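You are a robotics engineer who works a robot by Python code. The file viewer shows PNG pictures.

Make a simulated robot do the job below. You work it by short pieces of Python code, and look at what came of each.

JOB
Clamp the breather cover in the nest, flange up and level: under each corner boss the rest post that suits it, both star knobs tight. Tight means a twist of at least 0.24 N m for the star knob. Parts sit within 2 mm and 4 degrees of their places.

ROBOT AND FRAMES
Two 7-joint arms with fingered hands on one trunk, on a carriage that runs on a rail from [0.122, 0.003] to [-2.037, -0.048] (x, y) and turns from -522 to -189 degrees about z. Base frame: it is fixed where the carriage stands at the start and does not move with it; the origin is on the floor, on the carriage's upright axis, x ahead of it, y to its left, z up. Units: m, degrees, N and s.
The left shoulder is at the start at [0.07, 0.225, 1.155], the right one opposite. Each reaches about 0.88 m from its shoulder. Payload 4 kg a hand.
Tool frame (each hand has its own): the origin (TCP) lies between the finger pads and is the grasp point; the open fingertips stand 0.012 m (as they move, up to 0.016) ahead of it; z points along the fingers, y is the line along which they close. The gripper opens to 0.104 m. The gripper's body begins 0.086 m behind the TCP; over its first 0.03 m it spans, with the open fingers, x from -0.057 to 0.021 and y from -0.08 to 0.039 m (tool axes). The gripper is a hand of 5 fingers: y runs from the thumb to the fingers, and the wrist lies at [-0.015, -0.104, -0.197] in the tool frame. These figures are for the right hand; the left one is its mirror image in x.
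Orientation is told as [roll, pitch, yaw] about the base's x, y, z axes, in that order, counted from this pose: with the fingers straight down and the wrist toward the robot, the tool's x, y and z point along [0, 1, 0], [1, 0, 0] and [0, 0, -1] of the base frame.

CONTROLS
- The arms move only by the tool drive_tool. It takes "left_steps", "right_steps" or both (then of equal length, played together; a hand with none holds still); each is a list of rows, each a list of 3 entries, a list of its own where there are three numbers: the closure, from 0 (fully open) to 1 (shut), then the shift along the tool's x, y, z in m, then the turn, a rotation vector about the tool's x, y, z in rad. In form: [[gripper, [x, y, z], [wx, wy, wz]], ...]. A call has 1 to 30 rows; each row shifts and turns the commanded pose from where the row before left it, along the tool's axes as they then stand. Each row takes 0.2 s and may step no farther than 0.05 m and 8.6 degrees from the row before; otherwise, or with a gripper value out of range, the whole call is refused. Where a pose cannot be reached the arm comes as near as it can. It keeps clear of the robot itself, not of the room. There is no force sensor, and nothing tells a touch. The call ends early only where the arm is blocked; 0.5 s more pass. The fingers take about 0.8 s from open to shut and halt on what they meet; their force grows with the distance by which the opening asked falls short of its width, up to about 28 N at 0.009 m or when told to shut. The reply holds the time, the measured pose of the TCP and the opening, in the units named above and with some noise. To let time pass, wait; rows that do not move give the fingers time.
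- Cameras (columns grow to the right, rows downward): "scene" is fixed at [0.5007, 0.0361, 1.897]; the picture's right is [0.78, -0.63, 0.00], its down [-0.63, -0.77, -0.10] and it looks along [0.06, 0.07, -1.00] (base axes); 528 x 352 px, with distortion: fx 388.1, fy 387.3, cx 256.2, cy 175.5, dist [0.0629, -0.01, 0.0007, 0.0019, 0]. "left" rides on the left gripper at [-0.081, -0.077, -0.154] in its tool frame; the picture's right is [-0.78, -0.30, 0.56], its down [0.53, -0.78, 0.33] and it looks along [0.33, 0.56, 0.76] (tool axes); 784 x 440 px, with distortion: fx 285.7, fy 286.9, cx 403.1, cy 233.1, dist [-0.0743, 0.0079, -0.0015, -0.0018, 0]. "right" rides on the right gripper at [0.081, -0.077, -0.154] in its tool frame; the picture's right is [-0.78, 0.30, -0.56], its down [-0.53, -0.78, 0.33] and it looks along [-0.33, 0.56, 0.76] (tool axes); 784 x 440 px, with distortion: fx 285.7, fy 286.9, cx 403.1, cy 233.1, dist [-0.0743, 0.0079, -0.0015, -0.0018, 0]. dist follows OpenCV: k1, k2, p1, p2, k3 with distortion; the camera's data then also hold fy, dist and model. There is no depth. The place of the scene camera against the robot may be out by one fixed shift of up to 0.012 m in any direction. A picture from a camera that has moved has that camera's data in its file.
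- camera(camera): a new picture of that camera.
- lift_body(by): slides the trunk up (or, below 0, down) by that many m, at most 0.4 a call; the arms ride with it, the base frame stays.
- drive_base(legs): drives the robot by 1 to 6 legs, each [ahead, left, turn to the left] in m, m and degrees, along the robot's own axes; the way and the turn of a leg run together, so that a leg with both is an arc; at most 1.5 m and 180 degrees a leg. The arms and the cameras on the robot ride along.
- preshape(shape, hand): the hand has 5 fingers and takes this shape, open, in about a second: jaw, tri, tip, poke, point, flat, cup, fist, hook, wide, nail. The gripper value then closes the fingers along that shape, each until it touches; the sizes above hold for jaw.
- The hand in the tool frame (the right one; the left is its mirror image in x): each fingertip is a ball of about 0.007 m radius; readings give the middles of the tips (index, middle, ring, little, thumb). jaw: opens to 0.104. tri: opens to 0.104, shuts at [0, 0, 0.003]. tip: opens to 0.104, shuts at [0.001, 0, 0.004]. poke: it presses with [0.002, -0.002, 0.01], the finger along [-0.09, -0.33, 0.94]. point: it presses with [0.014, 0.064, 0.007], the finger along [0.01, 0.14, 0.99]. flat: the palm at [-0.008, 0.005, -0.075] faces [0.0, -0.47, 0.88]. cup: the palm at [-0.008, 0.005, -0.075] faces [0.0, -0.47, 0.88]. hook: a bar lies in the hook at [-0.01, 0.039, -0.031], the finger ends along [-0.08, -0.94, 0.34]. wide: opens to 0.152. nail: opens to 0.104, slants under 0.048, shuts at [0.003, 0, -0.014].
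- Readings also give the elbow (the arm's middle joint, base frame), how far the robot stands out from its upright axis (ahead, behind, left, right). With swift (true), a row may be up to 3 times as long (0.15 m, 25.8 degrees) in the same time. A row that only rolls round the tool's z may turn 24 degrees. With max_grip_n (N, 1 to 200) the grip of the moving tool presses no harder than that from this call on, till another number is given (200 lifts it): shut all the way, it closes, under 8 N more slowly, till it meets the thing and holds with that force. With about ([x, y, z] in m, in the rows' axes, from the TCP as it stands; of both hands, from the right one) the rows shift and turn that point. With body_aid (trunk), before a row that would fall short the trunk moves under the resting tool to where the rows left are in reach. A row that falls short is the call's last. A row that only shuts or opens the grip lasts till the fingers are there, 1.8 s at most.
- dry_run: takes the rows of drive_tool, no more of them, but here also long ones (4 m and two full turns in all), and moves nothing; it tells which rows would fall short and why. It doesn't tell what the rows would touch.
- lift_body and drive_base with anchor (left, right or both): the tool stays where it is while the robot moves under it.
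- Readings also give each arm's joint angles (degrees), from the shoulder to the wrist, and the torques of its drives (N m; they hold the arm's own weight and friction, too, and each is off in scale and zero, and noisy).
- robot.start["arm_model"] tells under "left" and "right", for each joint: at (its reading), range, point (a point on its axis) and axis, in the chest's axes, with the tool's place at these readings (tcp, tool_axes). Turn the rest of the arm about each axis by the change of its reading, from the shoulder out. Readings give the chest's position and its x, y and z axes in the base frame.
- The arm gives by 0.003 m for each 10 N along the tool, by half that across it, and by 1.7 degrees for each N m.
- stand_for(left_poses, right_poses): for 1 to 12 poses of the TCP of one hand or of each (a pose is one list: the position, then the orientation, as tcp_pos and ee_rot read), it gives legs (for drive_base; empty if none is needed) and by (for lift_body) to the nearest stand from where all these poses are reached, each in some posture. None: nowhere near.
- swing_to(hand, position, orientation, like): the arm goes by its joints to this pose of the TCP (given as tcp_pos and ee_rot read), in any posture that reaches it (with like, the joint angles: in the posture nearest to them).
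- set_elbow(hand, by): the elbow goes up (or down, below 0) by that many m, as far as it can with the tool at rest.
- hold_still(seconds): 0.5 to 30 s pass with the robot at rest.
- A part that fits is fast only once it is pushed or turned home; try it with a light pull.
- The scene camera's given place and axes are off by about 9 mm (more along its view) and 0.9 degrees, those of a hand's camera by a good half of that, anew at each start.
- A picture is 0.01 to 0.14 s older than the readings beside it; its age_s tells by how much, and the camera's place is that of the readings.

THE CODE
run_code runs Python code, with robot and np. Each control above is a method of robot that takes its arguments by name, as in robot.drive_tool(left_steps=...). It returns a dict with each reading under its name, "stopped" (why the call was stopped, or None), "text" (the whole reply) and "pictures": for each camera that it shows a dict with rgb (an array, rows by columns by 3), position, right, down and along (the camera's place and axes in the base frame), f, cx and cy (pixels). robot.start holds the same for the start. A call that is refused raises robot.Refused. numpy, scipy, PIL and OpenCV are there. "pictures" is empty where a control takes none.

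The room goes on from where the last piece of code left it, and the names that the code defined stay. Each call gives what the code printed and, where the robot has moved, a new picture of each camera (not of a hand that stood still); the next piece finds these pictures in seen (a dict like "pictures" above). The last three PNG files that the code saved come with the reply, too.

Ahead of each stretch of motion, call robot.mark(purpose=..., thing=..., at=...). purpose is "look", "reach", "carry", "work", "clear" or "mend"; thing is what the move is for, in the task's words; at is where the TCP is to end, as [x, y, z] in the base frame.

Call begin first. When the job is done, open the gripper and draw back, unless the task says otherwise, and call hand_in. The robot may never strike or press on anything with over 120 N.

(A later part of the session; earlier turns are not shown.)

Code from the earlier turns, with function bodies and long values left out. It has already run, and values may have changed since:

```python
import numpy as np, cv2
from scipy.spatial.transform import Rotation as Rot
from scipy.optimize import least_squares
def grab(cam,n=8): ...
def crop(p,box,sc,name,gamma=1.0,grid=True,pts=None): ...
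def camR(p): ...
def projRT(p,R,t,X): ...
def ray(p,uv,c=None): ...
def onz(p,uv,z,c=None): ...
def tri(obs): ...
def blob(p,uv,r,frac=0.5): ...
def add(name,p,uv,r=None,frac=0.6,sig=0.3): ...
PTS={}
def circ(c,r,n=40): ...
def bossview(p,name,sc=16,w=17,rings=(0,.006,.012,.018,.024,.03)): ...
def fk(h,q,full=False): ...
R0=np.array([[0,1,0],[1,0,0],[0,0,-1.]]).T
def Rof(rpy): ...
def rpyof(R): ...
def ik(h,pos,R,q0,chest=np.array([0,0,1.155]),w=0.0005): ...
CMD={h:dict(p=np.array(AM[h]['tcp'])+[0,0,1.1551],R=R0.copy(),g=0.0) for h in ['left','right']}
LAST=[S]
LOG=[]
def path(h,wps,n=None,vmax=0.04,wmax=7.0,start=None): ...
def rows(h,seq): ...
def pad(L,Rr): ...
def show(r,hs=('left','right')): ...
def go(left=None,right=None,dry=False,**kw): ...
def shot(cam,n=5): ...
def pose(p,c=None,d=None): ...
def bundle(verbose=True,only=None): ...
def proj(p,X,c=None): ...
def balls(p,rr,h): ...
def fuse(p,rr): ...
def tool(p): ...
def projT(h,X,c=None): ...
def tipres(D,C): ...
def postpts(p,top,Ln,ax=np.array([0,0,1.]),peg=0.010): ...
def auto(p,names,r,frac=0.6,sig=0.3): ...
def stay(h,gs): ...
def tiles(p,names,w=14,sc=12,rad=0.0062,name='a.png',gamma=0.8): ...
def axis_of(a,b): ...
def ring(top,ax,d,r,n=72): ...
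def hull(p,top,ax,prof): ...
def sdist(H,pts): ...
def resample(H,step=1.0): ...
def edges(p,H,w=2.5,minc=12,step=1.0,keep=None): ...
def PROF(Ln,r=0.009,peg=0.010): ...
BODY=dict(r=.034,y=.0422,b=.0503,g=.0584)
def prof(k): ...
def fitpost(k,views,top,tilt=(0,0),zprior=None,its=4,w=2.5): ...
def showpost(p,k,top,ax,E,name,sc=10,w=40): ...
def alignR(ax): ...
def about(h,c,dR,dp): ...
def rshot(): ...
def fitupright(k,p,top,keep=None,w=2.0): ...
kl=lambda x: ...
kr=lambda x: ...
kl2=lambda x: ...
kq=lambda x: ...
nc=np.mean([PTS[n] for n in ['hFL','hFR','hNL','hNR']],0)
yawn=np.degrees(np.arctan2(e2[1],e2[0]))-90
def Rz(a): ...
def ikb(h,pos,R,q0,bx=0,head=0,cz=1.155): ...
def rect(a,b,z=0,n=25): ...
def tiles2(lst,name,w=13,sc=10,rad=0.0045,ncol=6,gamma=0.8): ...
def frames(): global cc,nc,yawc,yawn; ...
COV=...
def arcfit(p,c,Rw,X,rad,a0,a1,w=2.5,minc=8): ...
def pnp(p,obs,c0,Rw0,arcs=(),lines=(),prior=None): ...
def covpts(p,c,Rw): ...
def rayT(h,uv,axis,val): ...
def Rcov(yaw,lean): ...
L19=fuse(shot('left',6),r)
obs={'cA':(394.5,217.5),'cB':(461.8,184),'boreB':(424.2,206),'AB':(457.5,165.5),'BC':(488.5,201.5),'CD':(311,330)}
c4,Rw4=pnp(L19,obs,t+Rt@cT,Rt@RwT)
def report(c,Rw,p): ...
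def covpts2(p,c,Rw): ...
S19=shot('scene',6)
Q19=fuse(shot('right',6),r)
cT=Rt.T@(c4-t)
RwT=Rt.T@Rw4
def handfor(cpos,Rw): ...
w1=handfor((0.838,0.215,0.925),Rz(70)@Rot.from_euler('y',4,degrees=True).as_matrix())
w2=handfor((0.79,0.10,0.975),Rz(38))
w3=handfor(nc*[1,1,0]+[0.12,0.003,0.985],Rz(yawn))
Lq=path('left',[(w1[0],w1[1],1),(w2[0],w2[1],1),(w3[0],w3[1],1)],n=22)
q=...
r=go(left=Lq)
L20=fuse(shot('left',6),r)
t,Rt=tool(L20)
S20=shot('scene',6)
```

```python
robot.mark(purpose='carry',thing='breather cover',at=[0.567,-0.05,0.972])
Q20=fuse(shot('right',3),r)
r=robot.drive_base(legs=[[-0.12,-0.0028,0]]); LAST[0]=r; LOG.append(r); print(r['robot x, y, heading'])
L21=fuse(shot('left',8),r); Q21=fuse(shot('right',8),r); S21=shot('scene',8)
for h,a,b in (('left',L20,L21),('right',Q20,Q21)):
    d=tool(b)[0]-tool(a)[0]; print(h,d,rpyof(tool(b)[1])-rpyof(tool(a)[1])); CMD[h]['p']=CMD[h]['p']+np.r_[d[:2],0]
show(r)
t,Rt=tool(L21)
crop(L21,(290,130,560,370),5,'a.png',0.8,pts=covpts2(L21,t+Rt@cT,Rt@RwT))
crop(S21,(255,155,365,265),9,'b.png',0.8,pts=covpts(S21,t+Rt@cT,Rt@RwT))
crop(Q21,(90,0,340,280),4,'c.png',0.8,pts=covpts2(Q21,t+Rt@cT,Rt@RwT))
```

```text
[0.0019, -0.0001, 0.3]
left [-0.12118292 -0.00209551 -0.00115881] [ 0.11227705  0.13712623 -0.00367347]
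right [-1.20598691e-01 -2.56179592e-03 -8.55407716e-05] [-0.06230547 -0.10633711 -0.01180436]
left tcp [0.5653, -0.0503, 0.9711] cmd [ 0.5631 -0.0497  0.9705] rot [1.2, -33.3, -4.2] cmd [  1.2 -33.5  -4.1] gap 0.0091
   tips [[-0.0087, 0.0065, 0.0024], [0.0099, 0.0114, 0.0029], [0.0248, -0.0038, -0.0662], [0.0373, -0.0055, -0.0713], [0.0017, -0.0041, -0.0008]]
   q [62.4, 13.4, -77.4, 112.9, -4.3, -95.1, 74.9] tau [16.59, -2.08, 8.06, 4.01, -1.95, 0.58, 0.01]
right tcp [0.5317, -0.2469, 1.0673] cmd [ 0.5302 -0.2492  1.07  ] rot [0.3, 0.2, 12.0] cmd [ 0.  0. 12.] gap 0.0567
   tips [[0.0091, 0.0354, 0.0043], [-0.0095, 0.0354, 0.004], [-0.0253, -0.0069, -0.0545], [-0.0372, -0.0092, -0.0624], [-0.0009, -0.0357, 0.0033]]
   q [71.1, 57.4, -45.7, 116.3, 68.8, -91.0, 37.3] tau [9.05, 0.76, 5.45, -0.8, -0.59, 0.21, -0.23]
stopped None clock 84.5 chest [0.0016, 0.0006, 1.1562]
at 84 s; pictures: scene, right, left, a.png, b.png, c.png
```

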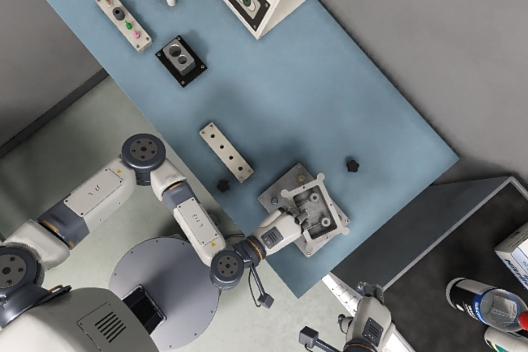

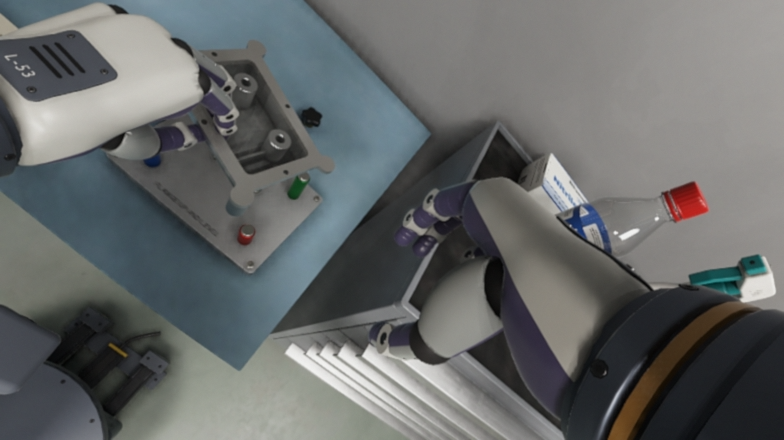

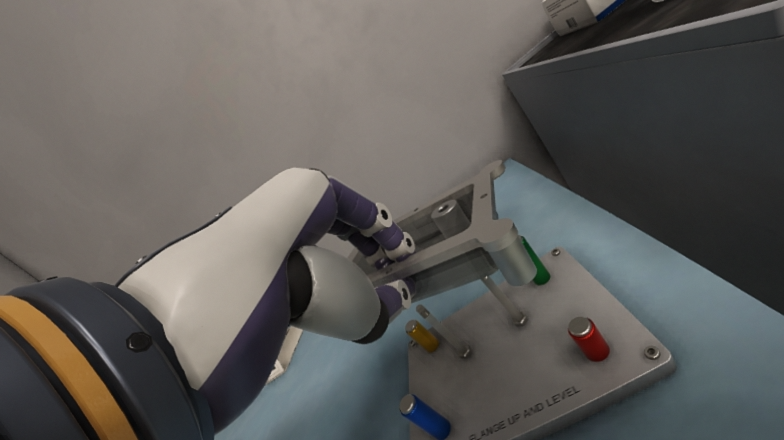

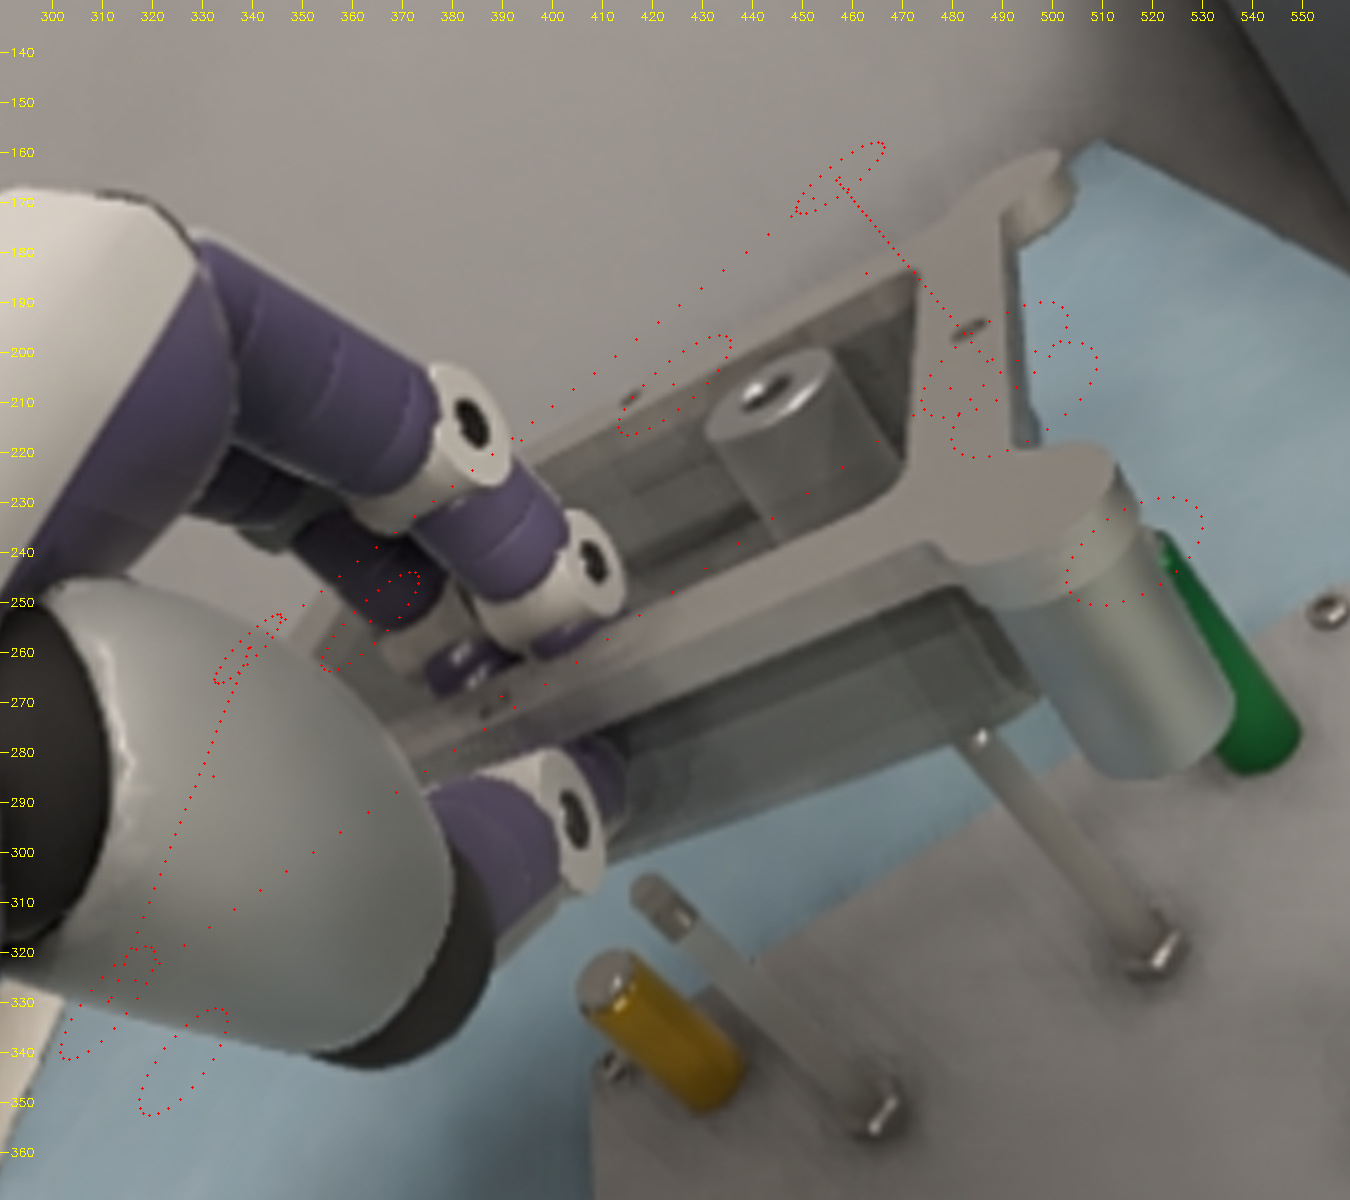

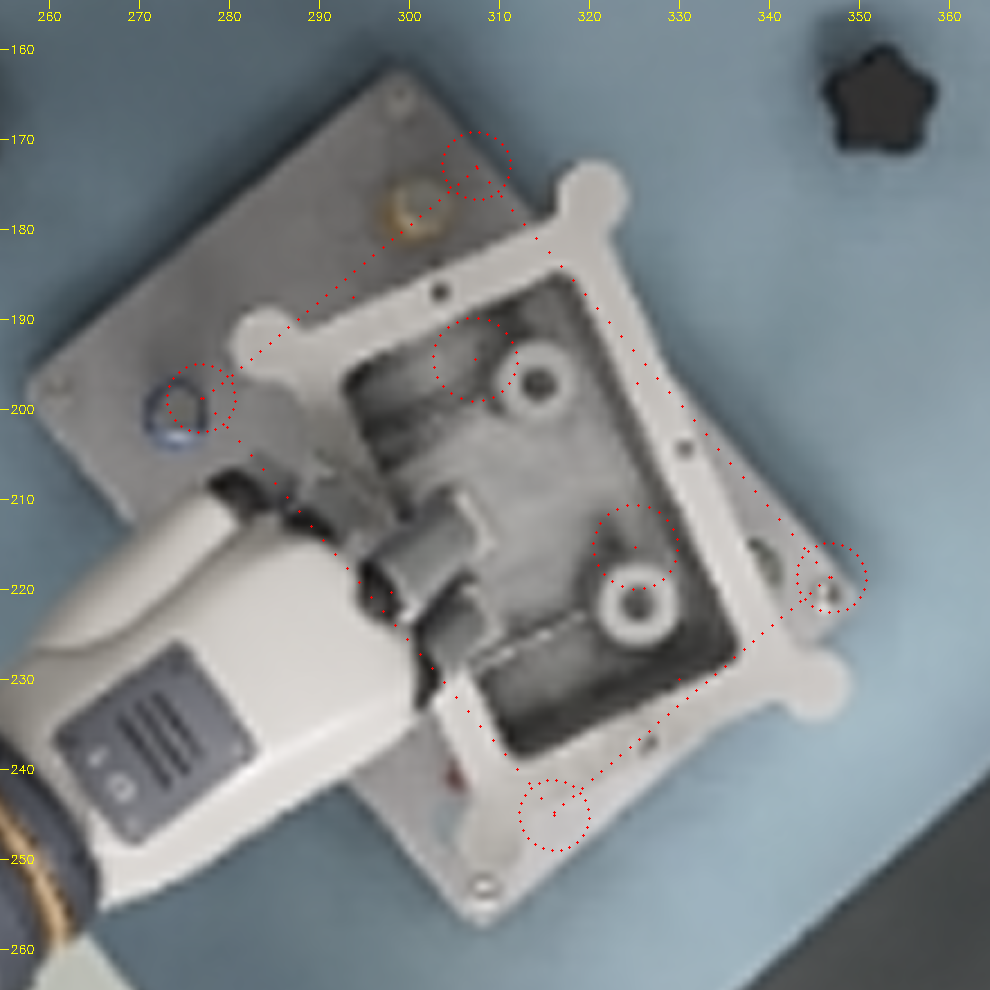

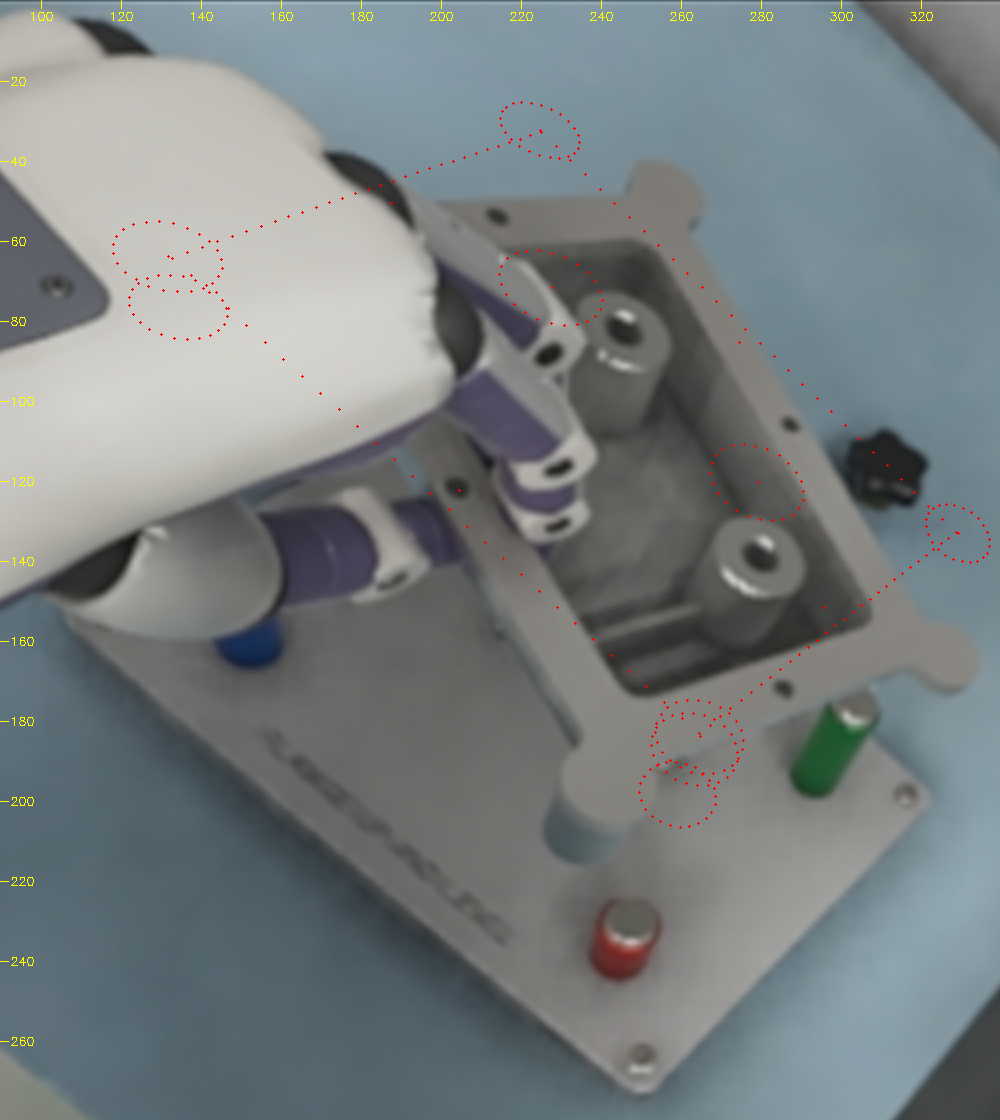

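```python
frames()
NEST={'wFL':(.0688,.0988,.002),'wNL':(-.0688,.0988,.002),'wFR':(.0688,-.0988,.002),'wNR':(-.0688,-.0988,.002),
      'sL':(.0141,.0321,.077),'sR':(.0141,-.0321,.077),'tFL':(.0479,.0708,BODY['y']),'tNL':(-.0479,.0708,BODY['b']),'tFR':(.0479,-.0708,BODY['g']),'tNR':(-.0479,-.0708,BODY['r'])}
NW={n:nc+Rz(yawn)@np.array(v) for n,v in NEST.items()}
print(nc,yawn,{n:((PTS[n]-NW[n])*1000).round(1).tolist() for n in NW if n in PTS})
def mpnp(views,c0,Rw0,verbose=True):
    def f(x):
        Rw=Rot.from_rotvec(x[3:]).as_matrix()@Rw0; c=c0+x[:3]
        return np.concatenate([((proj(p,c+np.array([COV[n] for n in o])@Rw.T)-np.array(list(o.values())))/sg).ravel() for p,o,sg in views])
    o=least_squares(f,np.zeros(6),x_scale=1e-3,loss='soft_l1'); x=o.x
    sd=np.sqrt(np.diag(np.linalg.inv(o.jac.T@o.jac))); Rw=Rot.from_rotvec(x[3:]).as_matrix()@Rw0; c=c0+x[:3]
    if verbose:
        print('cover in nest frame (mm)',((c-nc)@Rz(yawn)*1000).round(1),'rpy',Rot.from_matrix(Rz(yawn).T@Rw).as_euler('xyz',degrees=True).round(2),'sd',(sd[:3]*1000).round(2),np.degrees(sd[3:]).round(2))
        for p,ob,sg in views: print('  ',p['cam'],{n:(proj(p,c+Rw@np.array(COV[n]))[0]-u).round(1).tolist() for n,u in ob.items()})
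    return c,Rw
oS={'cA':blob(S21,(330.7,204.3),2),'cB':blob(S21,(326.7,237),2),'cD':blob(S21,(303.4,187),2),'boreB':blob(S21,(325.3,221.9),3.2),'boreD':blob(S21,(314.3,197.2),3.2)}
oQ={'cA':blob(Q21,(287.4,105.8),4),'cB':blob(Q21,(285.6,172),4),'cC':blob(Q21,(203.8,121.6),4),'cD':blob(Q21,(213.7,53.6),4.5)}
oL={'cA':(415.5,209),'cB':(483.4,195.5),'boreB':(443,207.8),'cC':(388.5,270.2)}
c5,Rw5=mpnp([(S21,oS,.2),(Q21,oQ,.3),(L21,oL,.5)],t+Rt@cT,Rz(-17))
for v in [(S21,oS,.2),(Q21,oQ,.3)]: mpnp([v],c5,Rw5)
tiles2([(Q21,NW[n]) for n in ['wFR','wNR','tNR','tFR']]+[(L21,NW[n]) for n in ['wFR','wNR','tNR','tNL','tFL','sL','sR']],'a.png',ncol=4,w=16,sc=10,rad=0.0045)
```

```text
[ 0.60419853 -0.05021857  0.83668581] 1.3888792996835804 {'wFL': [-0.1, -0.0, 0.6], 'wNL': [0.1, -0.1, 0.0], 'wFR': [0.7, 0.0, -0.3], 'wNR': [1.1, -1.0, -2.5], 'sL': [-0.0, -0.0, 0.4], 'sR': [0.3, 0.0, -0.3]}
cover in nest frame (mm) [  1.2  -9.6 145.7] rpy [  4.3    3.49 -15.91] sd [0.23 0.19 0.25] [0.34 0.41 0.21]
   scene {'cA': [-0.5, 0.2], 'cB': [-1.3, -0.0], 'cD': [-0.5, -0.2], 'boreB': [-0.4, 0.2], 'boreD': [-0.5, -0.1]}
   right {'cA': [0.4, -0.2], 'cB': [0.8, -0.4], 'cC': [0.0, -0.5], 'cD': [0.1, -0.2]}
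   left {'cA': [1.7, 0.1], 'cB': [1.5, -0.3], 'boreB': [1.2, -0.0], 'cC': [0.5, 0.4]}
cover in nest frame (mm) [  2.3 -10.8 147.8] rpy [  4.62   6.52 -14.78] sd [ 1.47  0.74 10.32] [4.15 2.77 0.73]
   scene {'cA': [-0.1, 0.0], 'cB': [-0.1, -0.1], 'cD': [-0.1, 0.0], 'boreB': [0.5, 0.1], 'boreD': [0.1, -0.1]}
cover in nest frame (mm) [  1.8  -9.  144. ] rpy [  4.93   3.21 -15.91] sd [0.56 0.43 0.85] [0.4  0.47 0.2 ]
   right {'cA': [-0.0, 0.0], 'cB': [0.0, -0.0], 'cC': [-0.0, 0.0], 'cD': [0.0, -0.0]}
 [316.3 198. ];  [249.7 263.9];  [247.1 229.4];  [303.9 174.7];  [555.3 252.4];  [651.2 352.9];  [578.  325.8];  [405. 403.];  [409.2 325.1];  [418.4 307.9];  [477.2 268.9];
at 84 s; pictures: a.png
```

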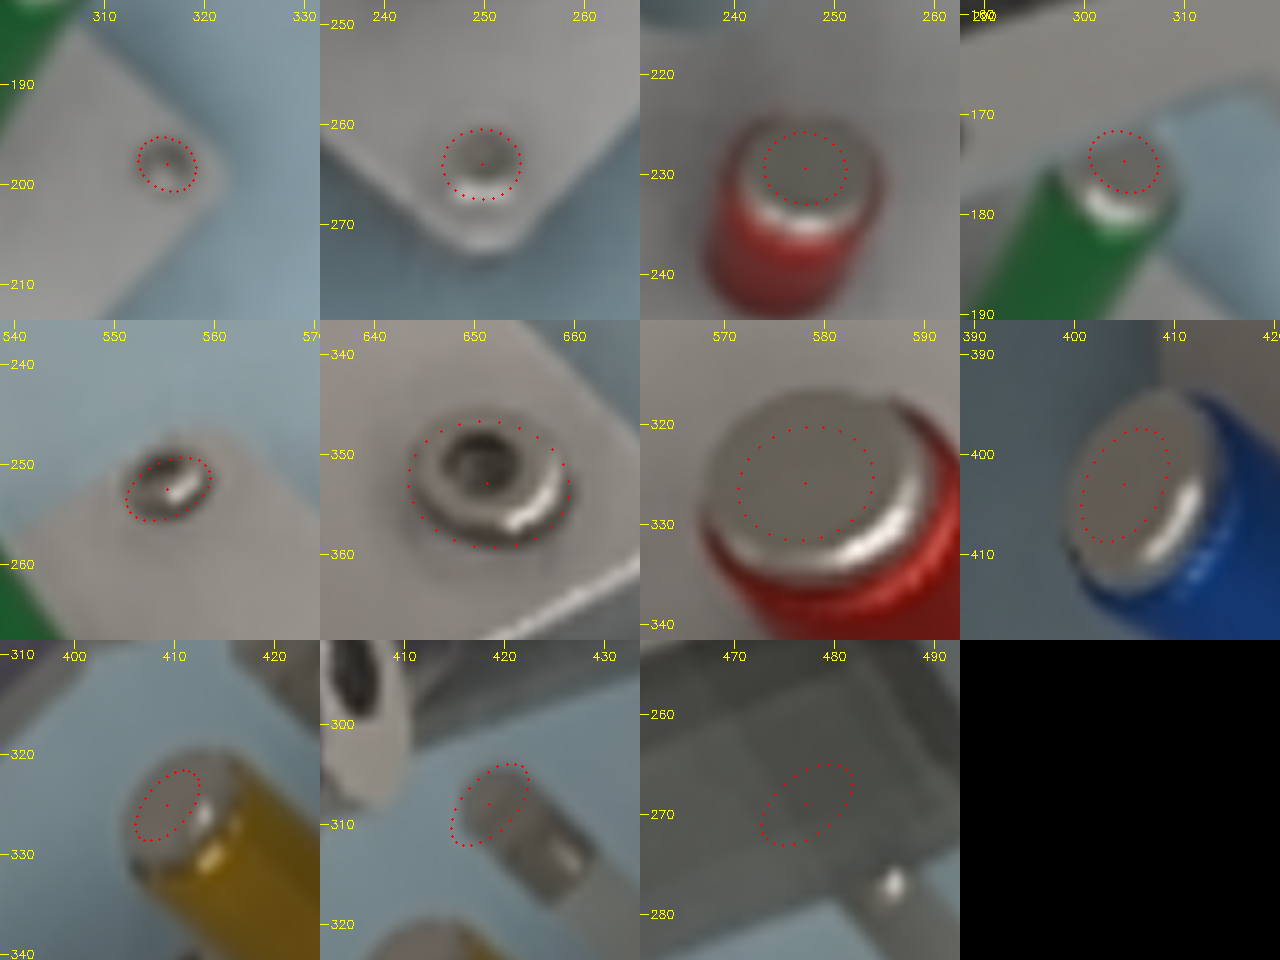

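```python
L22=shot('left',4); Q22=shot('right',4); S22=shot('scene',4)
def flow(a,b,u,w=12):
    A=a['rgb'].mean(2).astype(np.float32); B=b['rgb'].mean(2).astype(np.float32); x,y=int(round(u[0])),int(round(u[1]))
    T=A[y-w:y+w+1,x-w:x+w+1]; M=np.array([[1,0,x-w],[0,1,y-w]],np.float32)
    try: _,M=cv2.findTransformECC(T,B,M,cv2.MOTION_TRANSLATION,(3,100,1e-6),None,1)
    except cv2.error: return np.array([np.nan]*2)
    return M[:,2]-[x-w,y-w]
print([flow(Q21,Q22,u).round(2) for u in oQ.values()],[flow(L21,L22,u).round(2) for u in oL.values()],[flow(S21,S22,u,5).round(2) for u in oS.values()])
print(L22['position']-L21['raw'])
c,Rw=c5,Rw5
report(c,Rw,L21)
crop(Q22,(180,25,345,225),6,'a.png',0.8,pts=covpts2(Q21,c,Rw))
crop(L22,(350,140,560,320),6,'b.png',0.8,pts=covpts2(L21,c,Rw))
crop(S22,(275,165,355,255),11,'c.png',0.8,pts=covpts(S21,c,Rw))
```

```text
[array([0.  , 0.01]), array([ 0.01, -0.  ]), array([-0.  , -0.01]), array([0.01, 0.01])] [array([-0.02,  0.02]), array([-0.,  0.]), array([ 0.  , -0.01]), array([0., 0.])] [array([-0.,  0.]), array([ 0.01, -0.  ]), array([ 0.  , -0.01]), array([0.01, 0.  ]), array([-0.,  0.])]
[ 5.55111512e-17 -1.38777878e-17 -2.22044605e-16]
centre in tool [-0.0069  0.0396  0.0134] rel rpy [ -4.3  36.1 -13.8]
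0 [-32.1  -8.9 -10.5]
1 [-31.5  10.3  -9.2]
4 [-44.3  -1.  -14.8]
at 84 s; pictures: a.png, b.png, c.png
```

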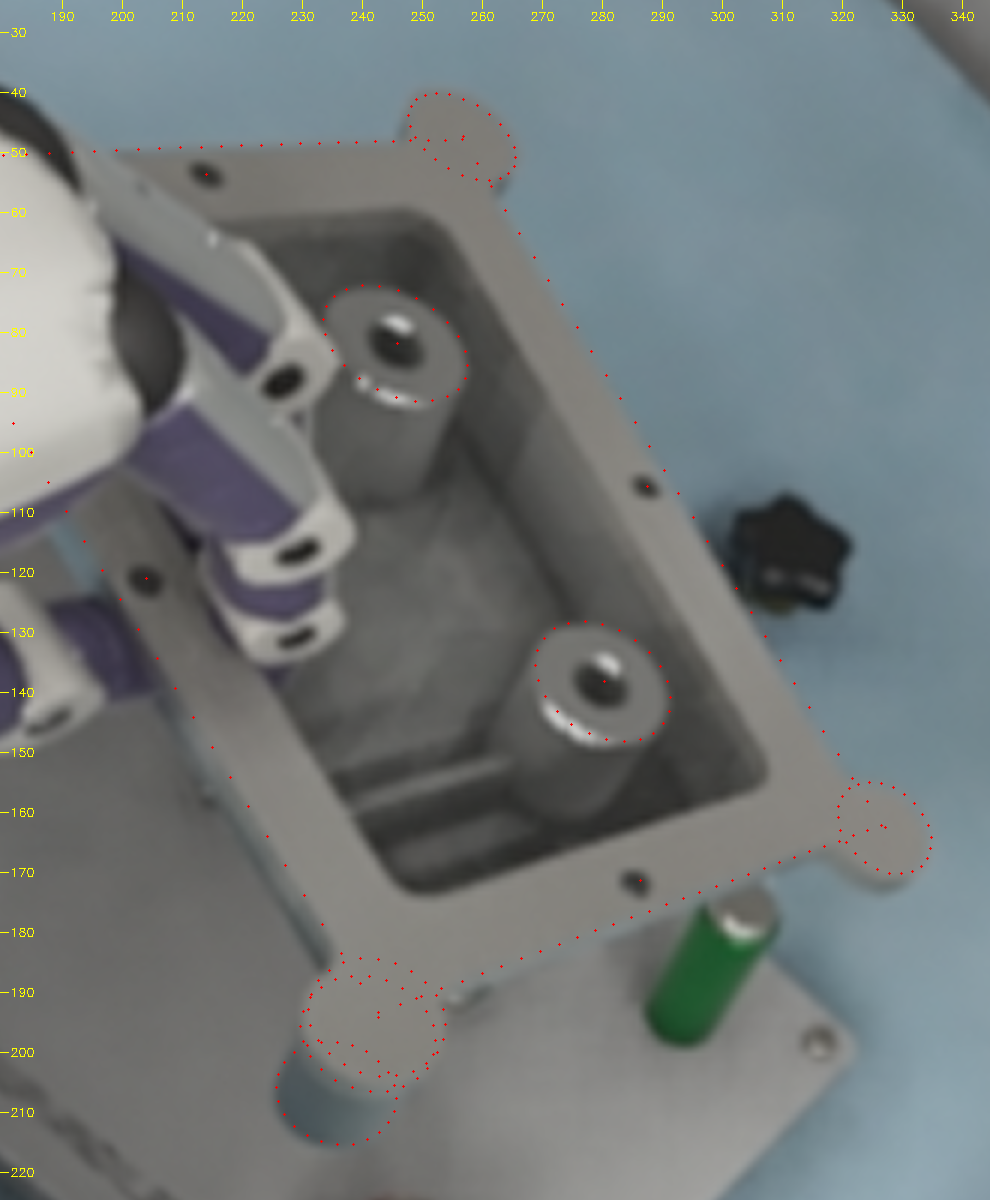

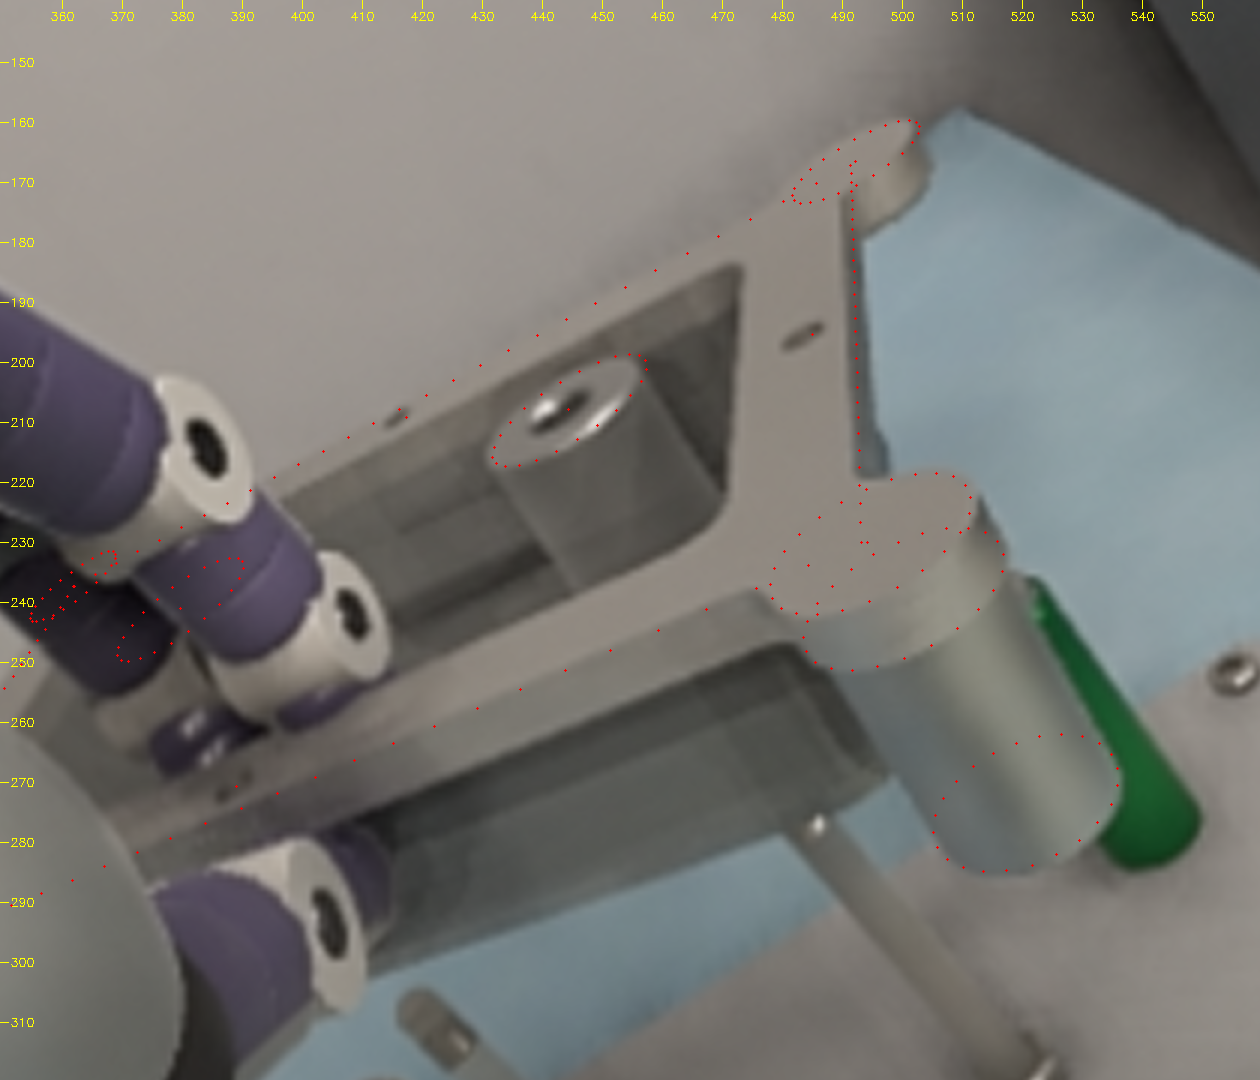

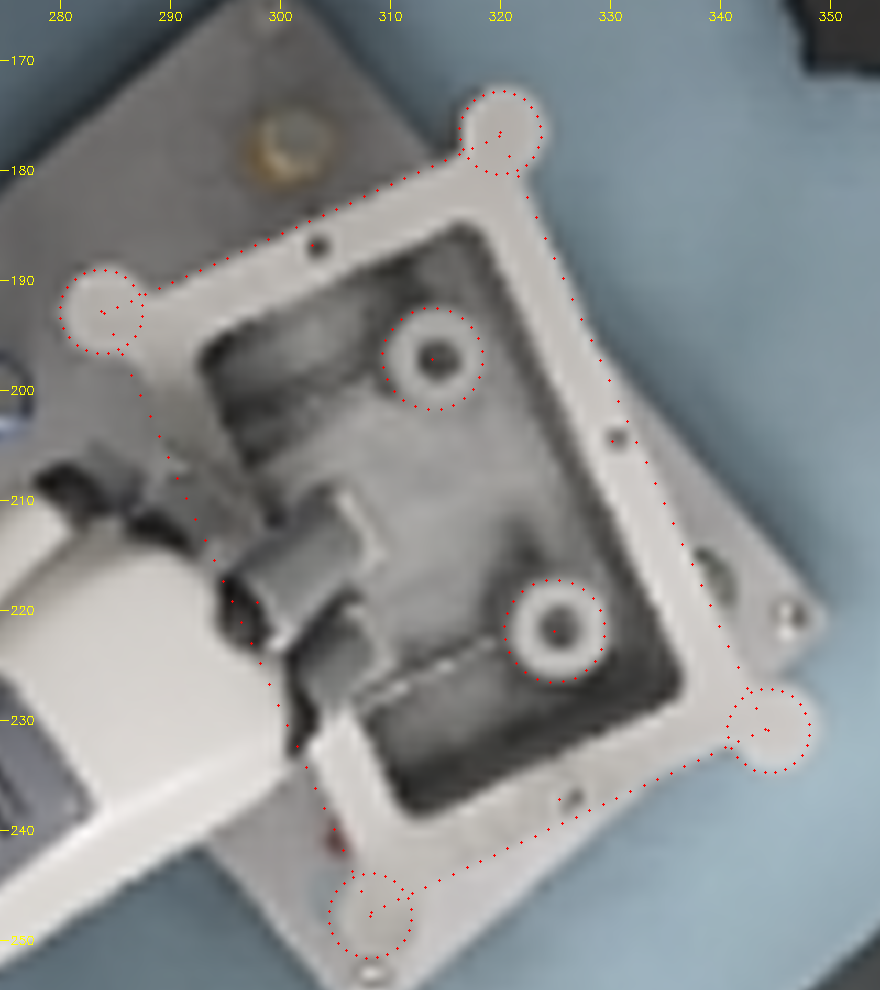

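```python
def moveobj(h,c,Rw,cg,Rg):
    dR=Rg@Rw.T; return np.array(cg)+dR@(CMD[h]['p']-c),dR@CMD[h]['R']
c,Rw=mpnp([(S21,{k:v for k,v in oS.items() if k!='cB'},.5),(Q21,oQ,.3),(L21,oL,.5)],c5,Rw5)
t,Rt=tool(L21); cT=Rt.T@(c-t); RwT=Rt.T@Rw
p1,R1_=moveobj('left',c,Rw,nc+[0,0,0.114],Rz(yawn)); print(p1,rpyof(R1_))
robot.mark(purpose='carry',thing='breather cover',at=(p1-[0,0,0.05]).tolist())
Lq=path('left',[(p1+[0,0,0.012],R1_,1),(p1,R1_,1)],n=8); Lq+=Lq[-1:]
r=go(left=Lq)
def shots3(r):
    L=fuse(shot('left',6),r); Q=shot('right',6); Q['position']=Q21['position'].copy(); Q['d']=Q21.get('d',np.zeros(6)).copy()
    for k in ['right','down','along']: Q[k]=Q21[k]
    return L,Q,shot('scene',6)
L23,Q23,S23=shots3(r)
t,Rt=tool(L23); c,Rw=t+Rt@cT,Rt@RwT
print([flow(Q21,Q23,proj(Q21,NW[n])[0],8).round(2) for n in ['wFR','wNR']])
crop(Q23,(130,35,335,275),5,'a.png',0.8,pts=covpts2(Q23,c,Rw))
crop(L23,(350,140,700,420),4,'b.png',0.8,pts=np.vstack([covpts2(L23,c,Rw),proj(L23,np.array(list(NW.values())))]))
crop(S23,(255,155,365,265),9,'c.png',0.8,pts=covpts(S23,c,Rw))
```

```text
cover in nest frame (mm) [  0.9  -9.6 145.8] rpy [  4.23   3.49 -16.06] sd [0.32 0.23 0.27] [0.36 0.4  0.24]
   scene {'cA': [-0.6, 0.3], 'cD': [-0.6, -0.2], 'boreB': [-0.5, 0.3], 'boreD': [-0.5, -0.1]}
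   right {'cA': [0.3, -0.1], 'cB': [0.4, -0.3], 'cC': [-0.3, -0.6], 'cD': [-0.0, -0.2]}
   left {'cA': [1.7, 0.1], 'cB': [1.5, -0.2], 'boreB': [1.1, 0.0], 'cC': [0.2, 0.6]}
[ 0.56159314 -0.05330064  0.93626004] [ -4.70372232 -35.99959836  15.50573182]
left tcp [0.5602, -0.0535, 0.9372] cmd [ 0.5616 -0.0533  0.9363] rot [-4.6, -35.9, 15.4] cmd [ -4.7 -36.   15.5] gap 0.0102
   tips [[-0.0077, 0.0093, 0.0035], [0.0134, 0.0062, 0.0006], [0.0248, -0.0038, -0.0662], [0.0373, -0.0055, -0.0713], [-0.002, -0.004, -0.001]]
   q [57.7, 5.4, -80.9, 104.3, -16.2, -107.1, 85.9] tau [15.79, -3.59, 6.81, 4.96, -1.95, 0.35, 0.08]
stopped None clock 86.7 chest [0.0002, -0.0002, 1.1553]
[array([ 0.13, -0.39]), array([ 0.42, -0.06])]
at 87 s; pictures: scene, left, a.png, b.png, c.png
```

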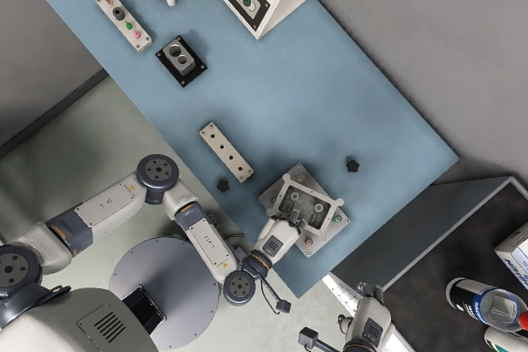

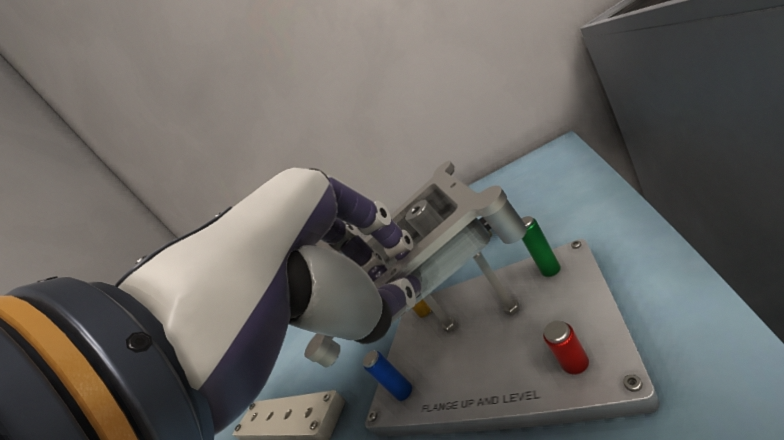

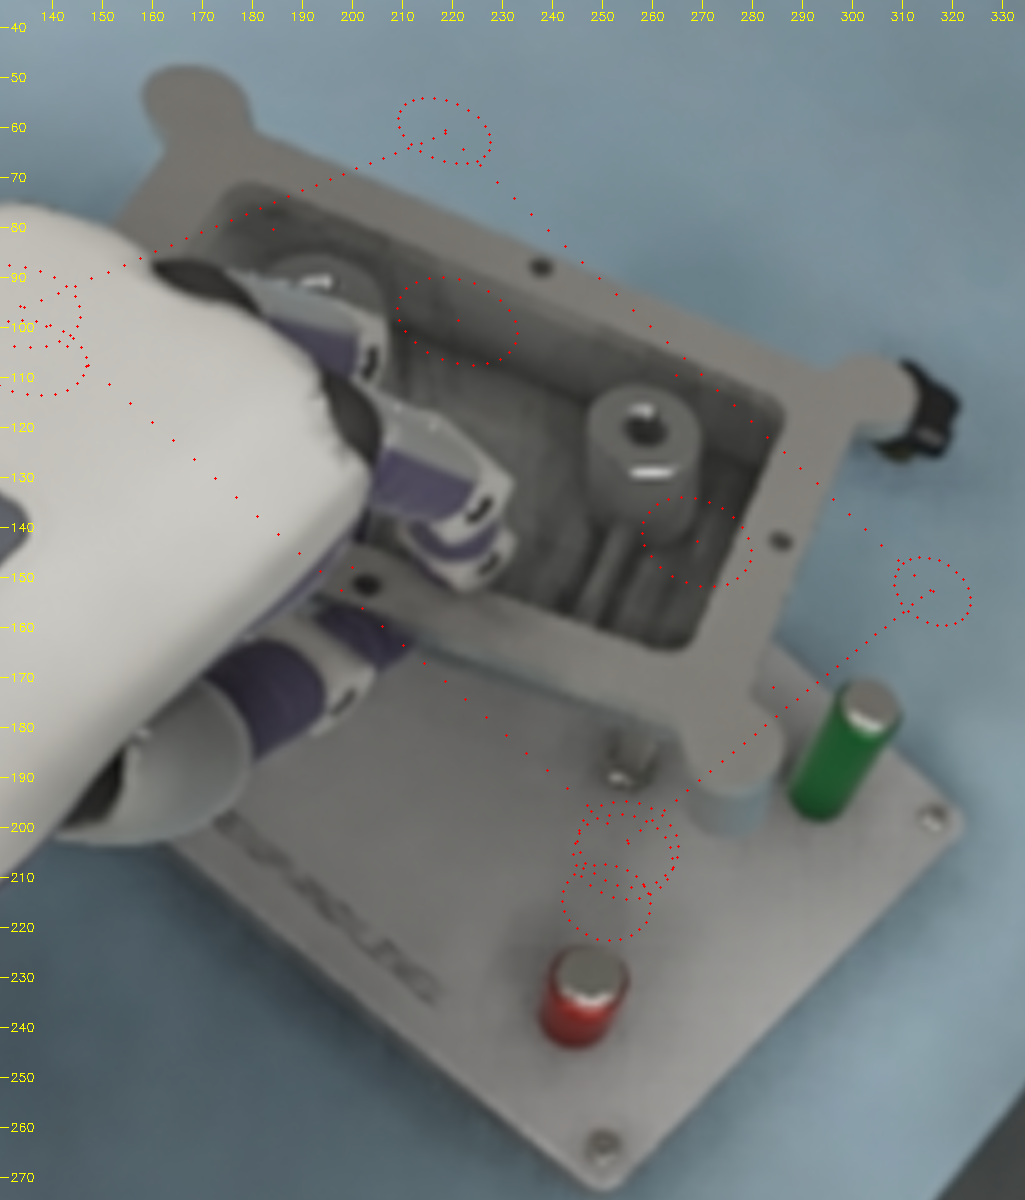

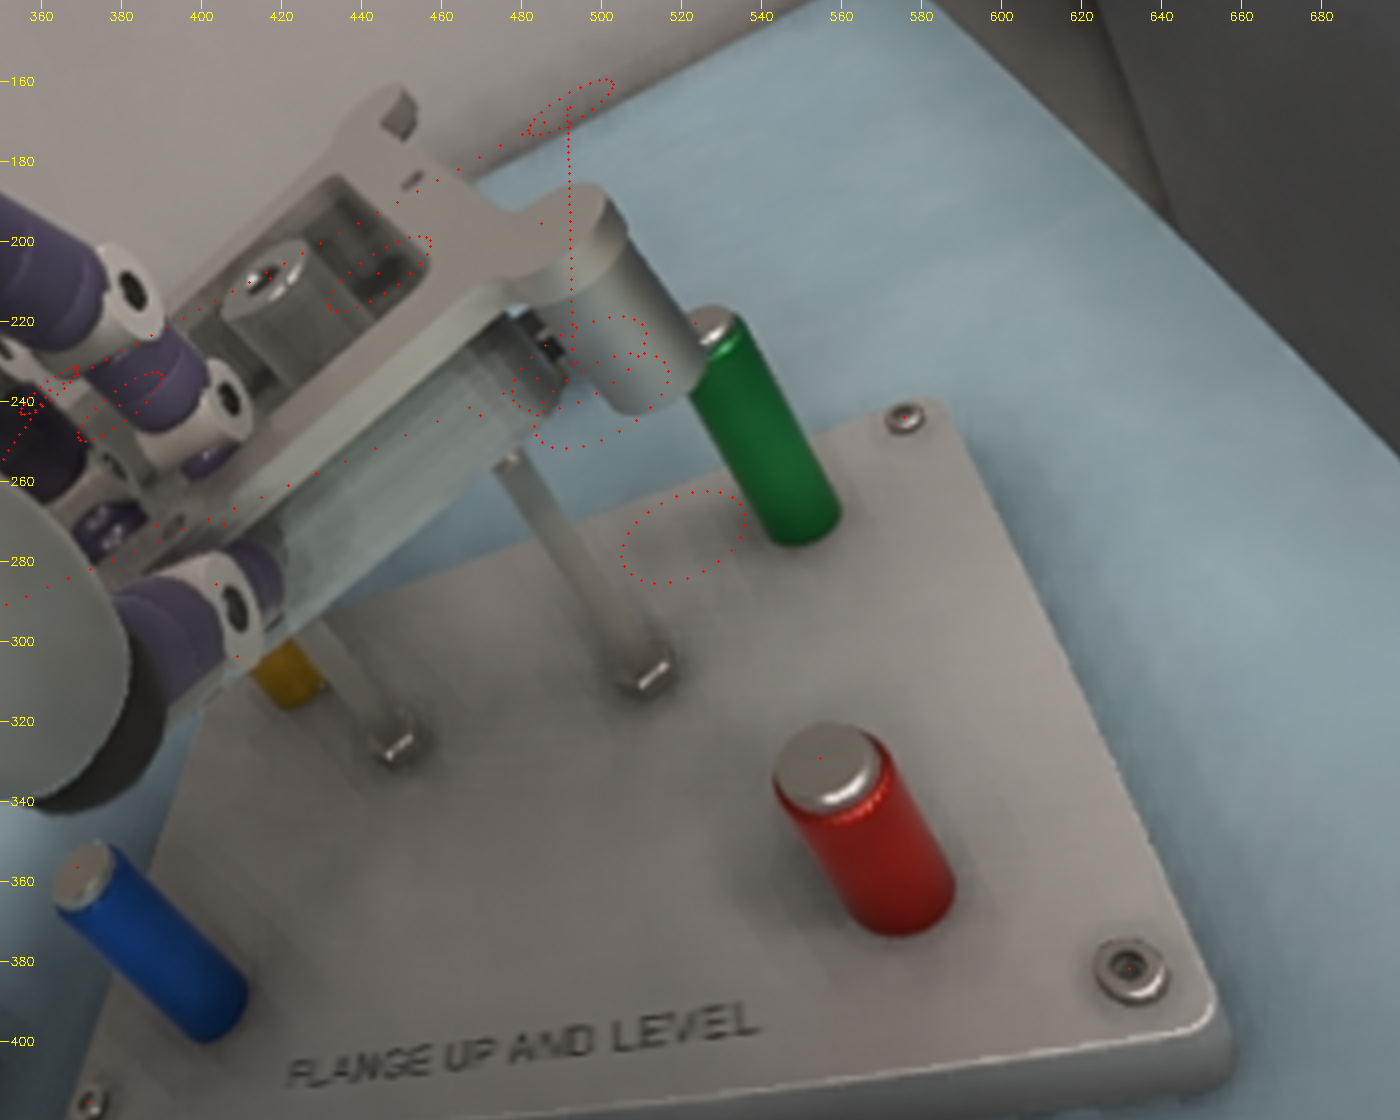

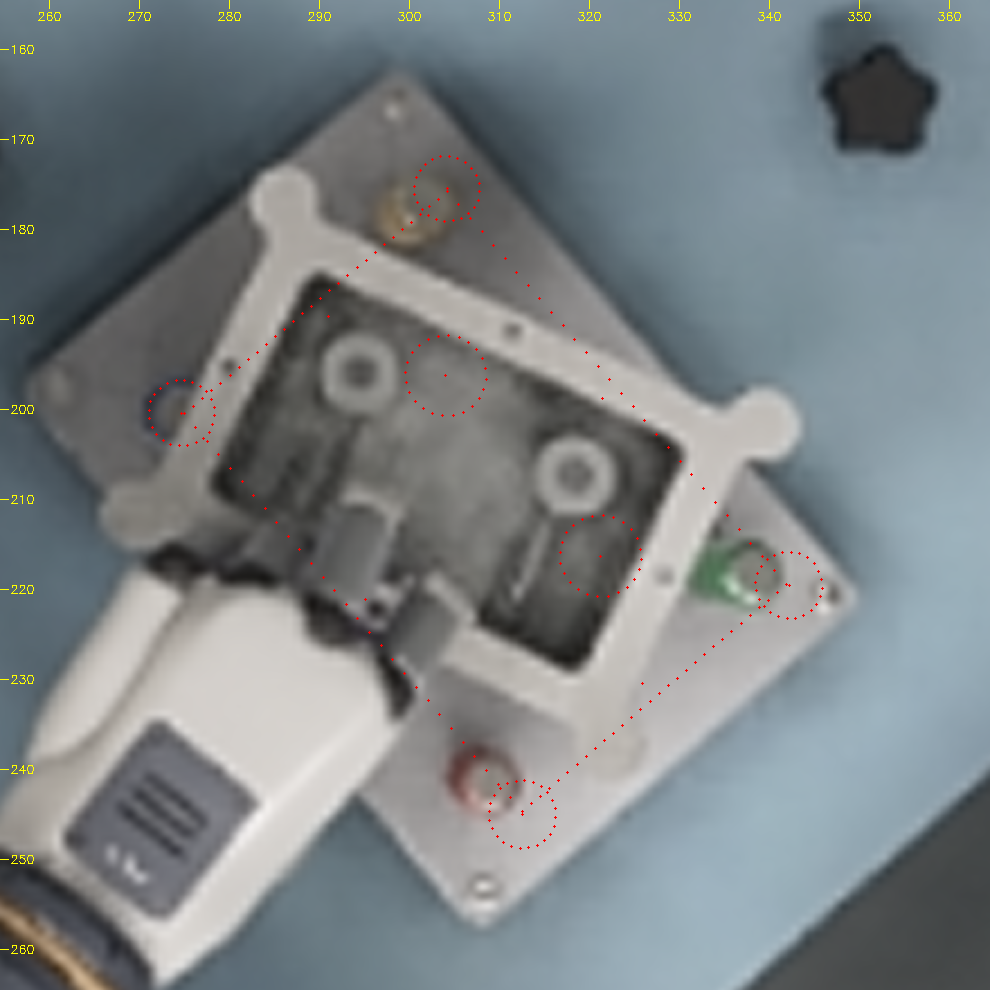

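```python
oS={'cA':blob(S23,(311.5,191.3),2),'cD':(279.9,195.4),'cB':(328.3,218.6),'boreB':blob(S23,(318.5,207.2),3.2),'boreD':blob(S23,(294.4,195.8),3.2)}
oQ={'cA':blob(Q23,(237.8,88),4),'cB':blob(Q23,(285.8,142.8),4),'cC':blob(Q23,(202.8,151.3),4),'boreB':(258.3,119.7),'AD':(168.6,56)}
oL={'cB':(452.7,184.9),'boreB':(415.3,209.8),'cC':(392.9,270.7)}
c,Rw=mpnp([(S23,oS,.5),(Q23,oQ,.3),(L23,oL,.5)],c,Rz(25))
report(c,Rw,L23)
for n in ['sL','sR']: print(n,((NW[n]-c)@Rw*1000).round(1))
for x in LOG[-6:]: print(x['clock'],[x['left_fingertips'][i] for i in (0,1,4)])
```

```text
cover in nest frame (mm) [ -6.9  14.2 116. ] rpy [-7.38 -4.03 24.2 ] sd [0.35 0.27 0.41] [0.26 0.44 0.18]
   scene {'cA': [-0.7, -0.4], 'cD': [-0.5, -0.3], 'cB': [-0.4, -0.2], 'boreB': [-0.6, -0.2], 'boreD': [-0.6, -0.2]}
   right {'cA': [-0.3, 0.2], 'cB': [0.0, -0.3], 'cC': [-0.3, -0.2], 'boreB': [0.1, 0.4], 'AD': [0.0, -0.1]}
   left {'cB': [0.4, -0.9], 'boreB': [0.7, -0.6], 'cC': [0.7, 0.1]}
centre in tool [0.0077 0.04   0.0101] rel rpy [ 4.8 30.3 14.6]
0 [-32.4  -8.1 -10.6]
1 [-31.8  13.3  -8.7]
4 [-44.5   0.6 -13.2]
sL [ 23.7  12.9 -39.5]
sR [ -2.6 -45.4 -45.1]
73.6 [[-0.0087, 0.025, 0.0039], [0.0087, 0.0247, 0.0033], [0.0, -0.0256, 0.0032]]
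75.9 [[-0.0078, 0.0098, 0.002], [0.0092, 0.0102, 0.0023], [-0.0019, -0.0033, -0.0022]]
77.7 [[-0.0079, 0.0101, 0.003], [0.0121, 0.0106, 0.002], [-0.0013, -0.0031, -0.0009]]
82.6 [[-0.0045, 0.0102, 0.0032], [0.0106, 0.0091, 0.0021], [0.0, -0.0041, 0.0002]]
84.5 [[-0.0087, 0.0065, 0.0024], [0.0099, 0.0114, 0.0029], [0.0017, -0.0041, -0.0008]]
86.7 [[-0.0077, 0.0093, 0.0035], [0.0134, 0.0062, 0.0006], [-0.002, -0.004, -0.001]]
at 87 s; pictures: none, as the robot has not moved
```

```python
mD=np.array([0.014,0.0321,-0.030]); mB=np.array([0.014,-0.0321,-0.030])
def Rn_(ro,pi,ya): return Rz(yawn)@Rot.from_euler('xyz',[ro,pi,ya],degrees=True).as_matrix()
t,Rt=tool(L23); cT=Rt.T@(c-t); RwT=Rt.T@Rw
Rg=Rn_(-4,-0.5,0); cg=NW['sL']+[0,0,0.005]-Rg@mD
p1,R1_=moveobj('left',c,Rw,cg,Rg); print(p1,rpyof(R1_))
Lq=path('left',[(p1,R1_,1)],n=10); Lq+=Lq[-1:]
r=go(left=Lq)
L24,Q24,S24=shots3(r)
t,Rt=tool(L24); c,Rw=t+Rt@cT,Rt@RwT
print([flow(Q21,Q24,proj(Q21,NW[n])[0],8).round(2) for n in ['wFR','wNR']])
crop(Q24,(130,35,335,275),5,'a.png',0.8,pts=covpts2(Q24,c,Rw))
crop(L24,(350,140,700,420),4,'b.png',0.8,pts=np.vstack([covpts2(L24,c,Rw),proj(L24,np.array(list(NW.values())))]))
crop(S24,(255,155,365,265),9,'c.png',0.8,pts=covpts(S24,c,Rw))
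```

```text
[ 0.56374666 -0.04839584  0.93674333] [ -1.51526147 -31.88974682 -10.34334432]
left tcp [0.5655, -0.0497, 0.9385] cmd [ 0.5637 -0.0484  0.9367] rot [-1.5, -31.8, -10.3] cmd [ -1.5 -31.9 -10.3] gap 0.0097
   tips [[-0.008, 0.0099, 0.0024], [0.0112, 0.0095, 0.0018], [0.0248, -0.0038, -0.0662], [0.0373, -0.0055, -0.0713], [-0.0005, -0.0039, -0.0001]]
   q [60.5, 19.2, -78.9, 113.7, -2.0, -82.7, 76.2] tau [17.15, -1.7, 8.46, 4.15, -1.74, 0.62, 0.02]
stopped None clock 88.9 chest [0.0013, 0.0001, 1.1544]
[array([ 0.15, -0.38]), array([ 0.37, -0.13])]
at 89 s; pictures: scene, left, a.png, b.png, c.png
```

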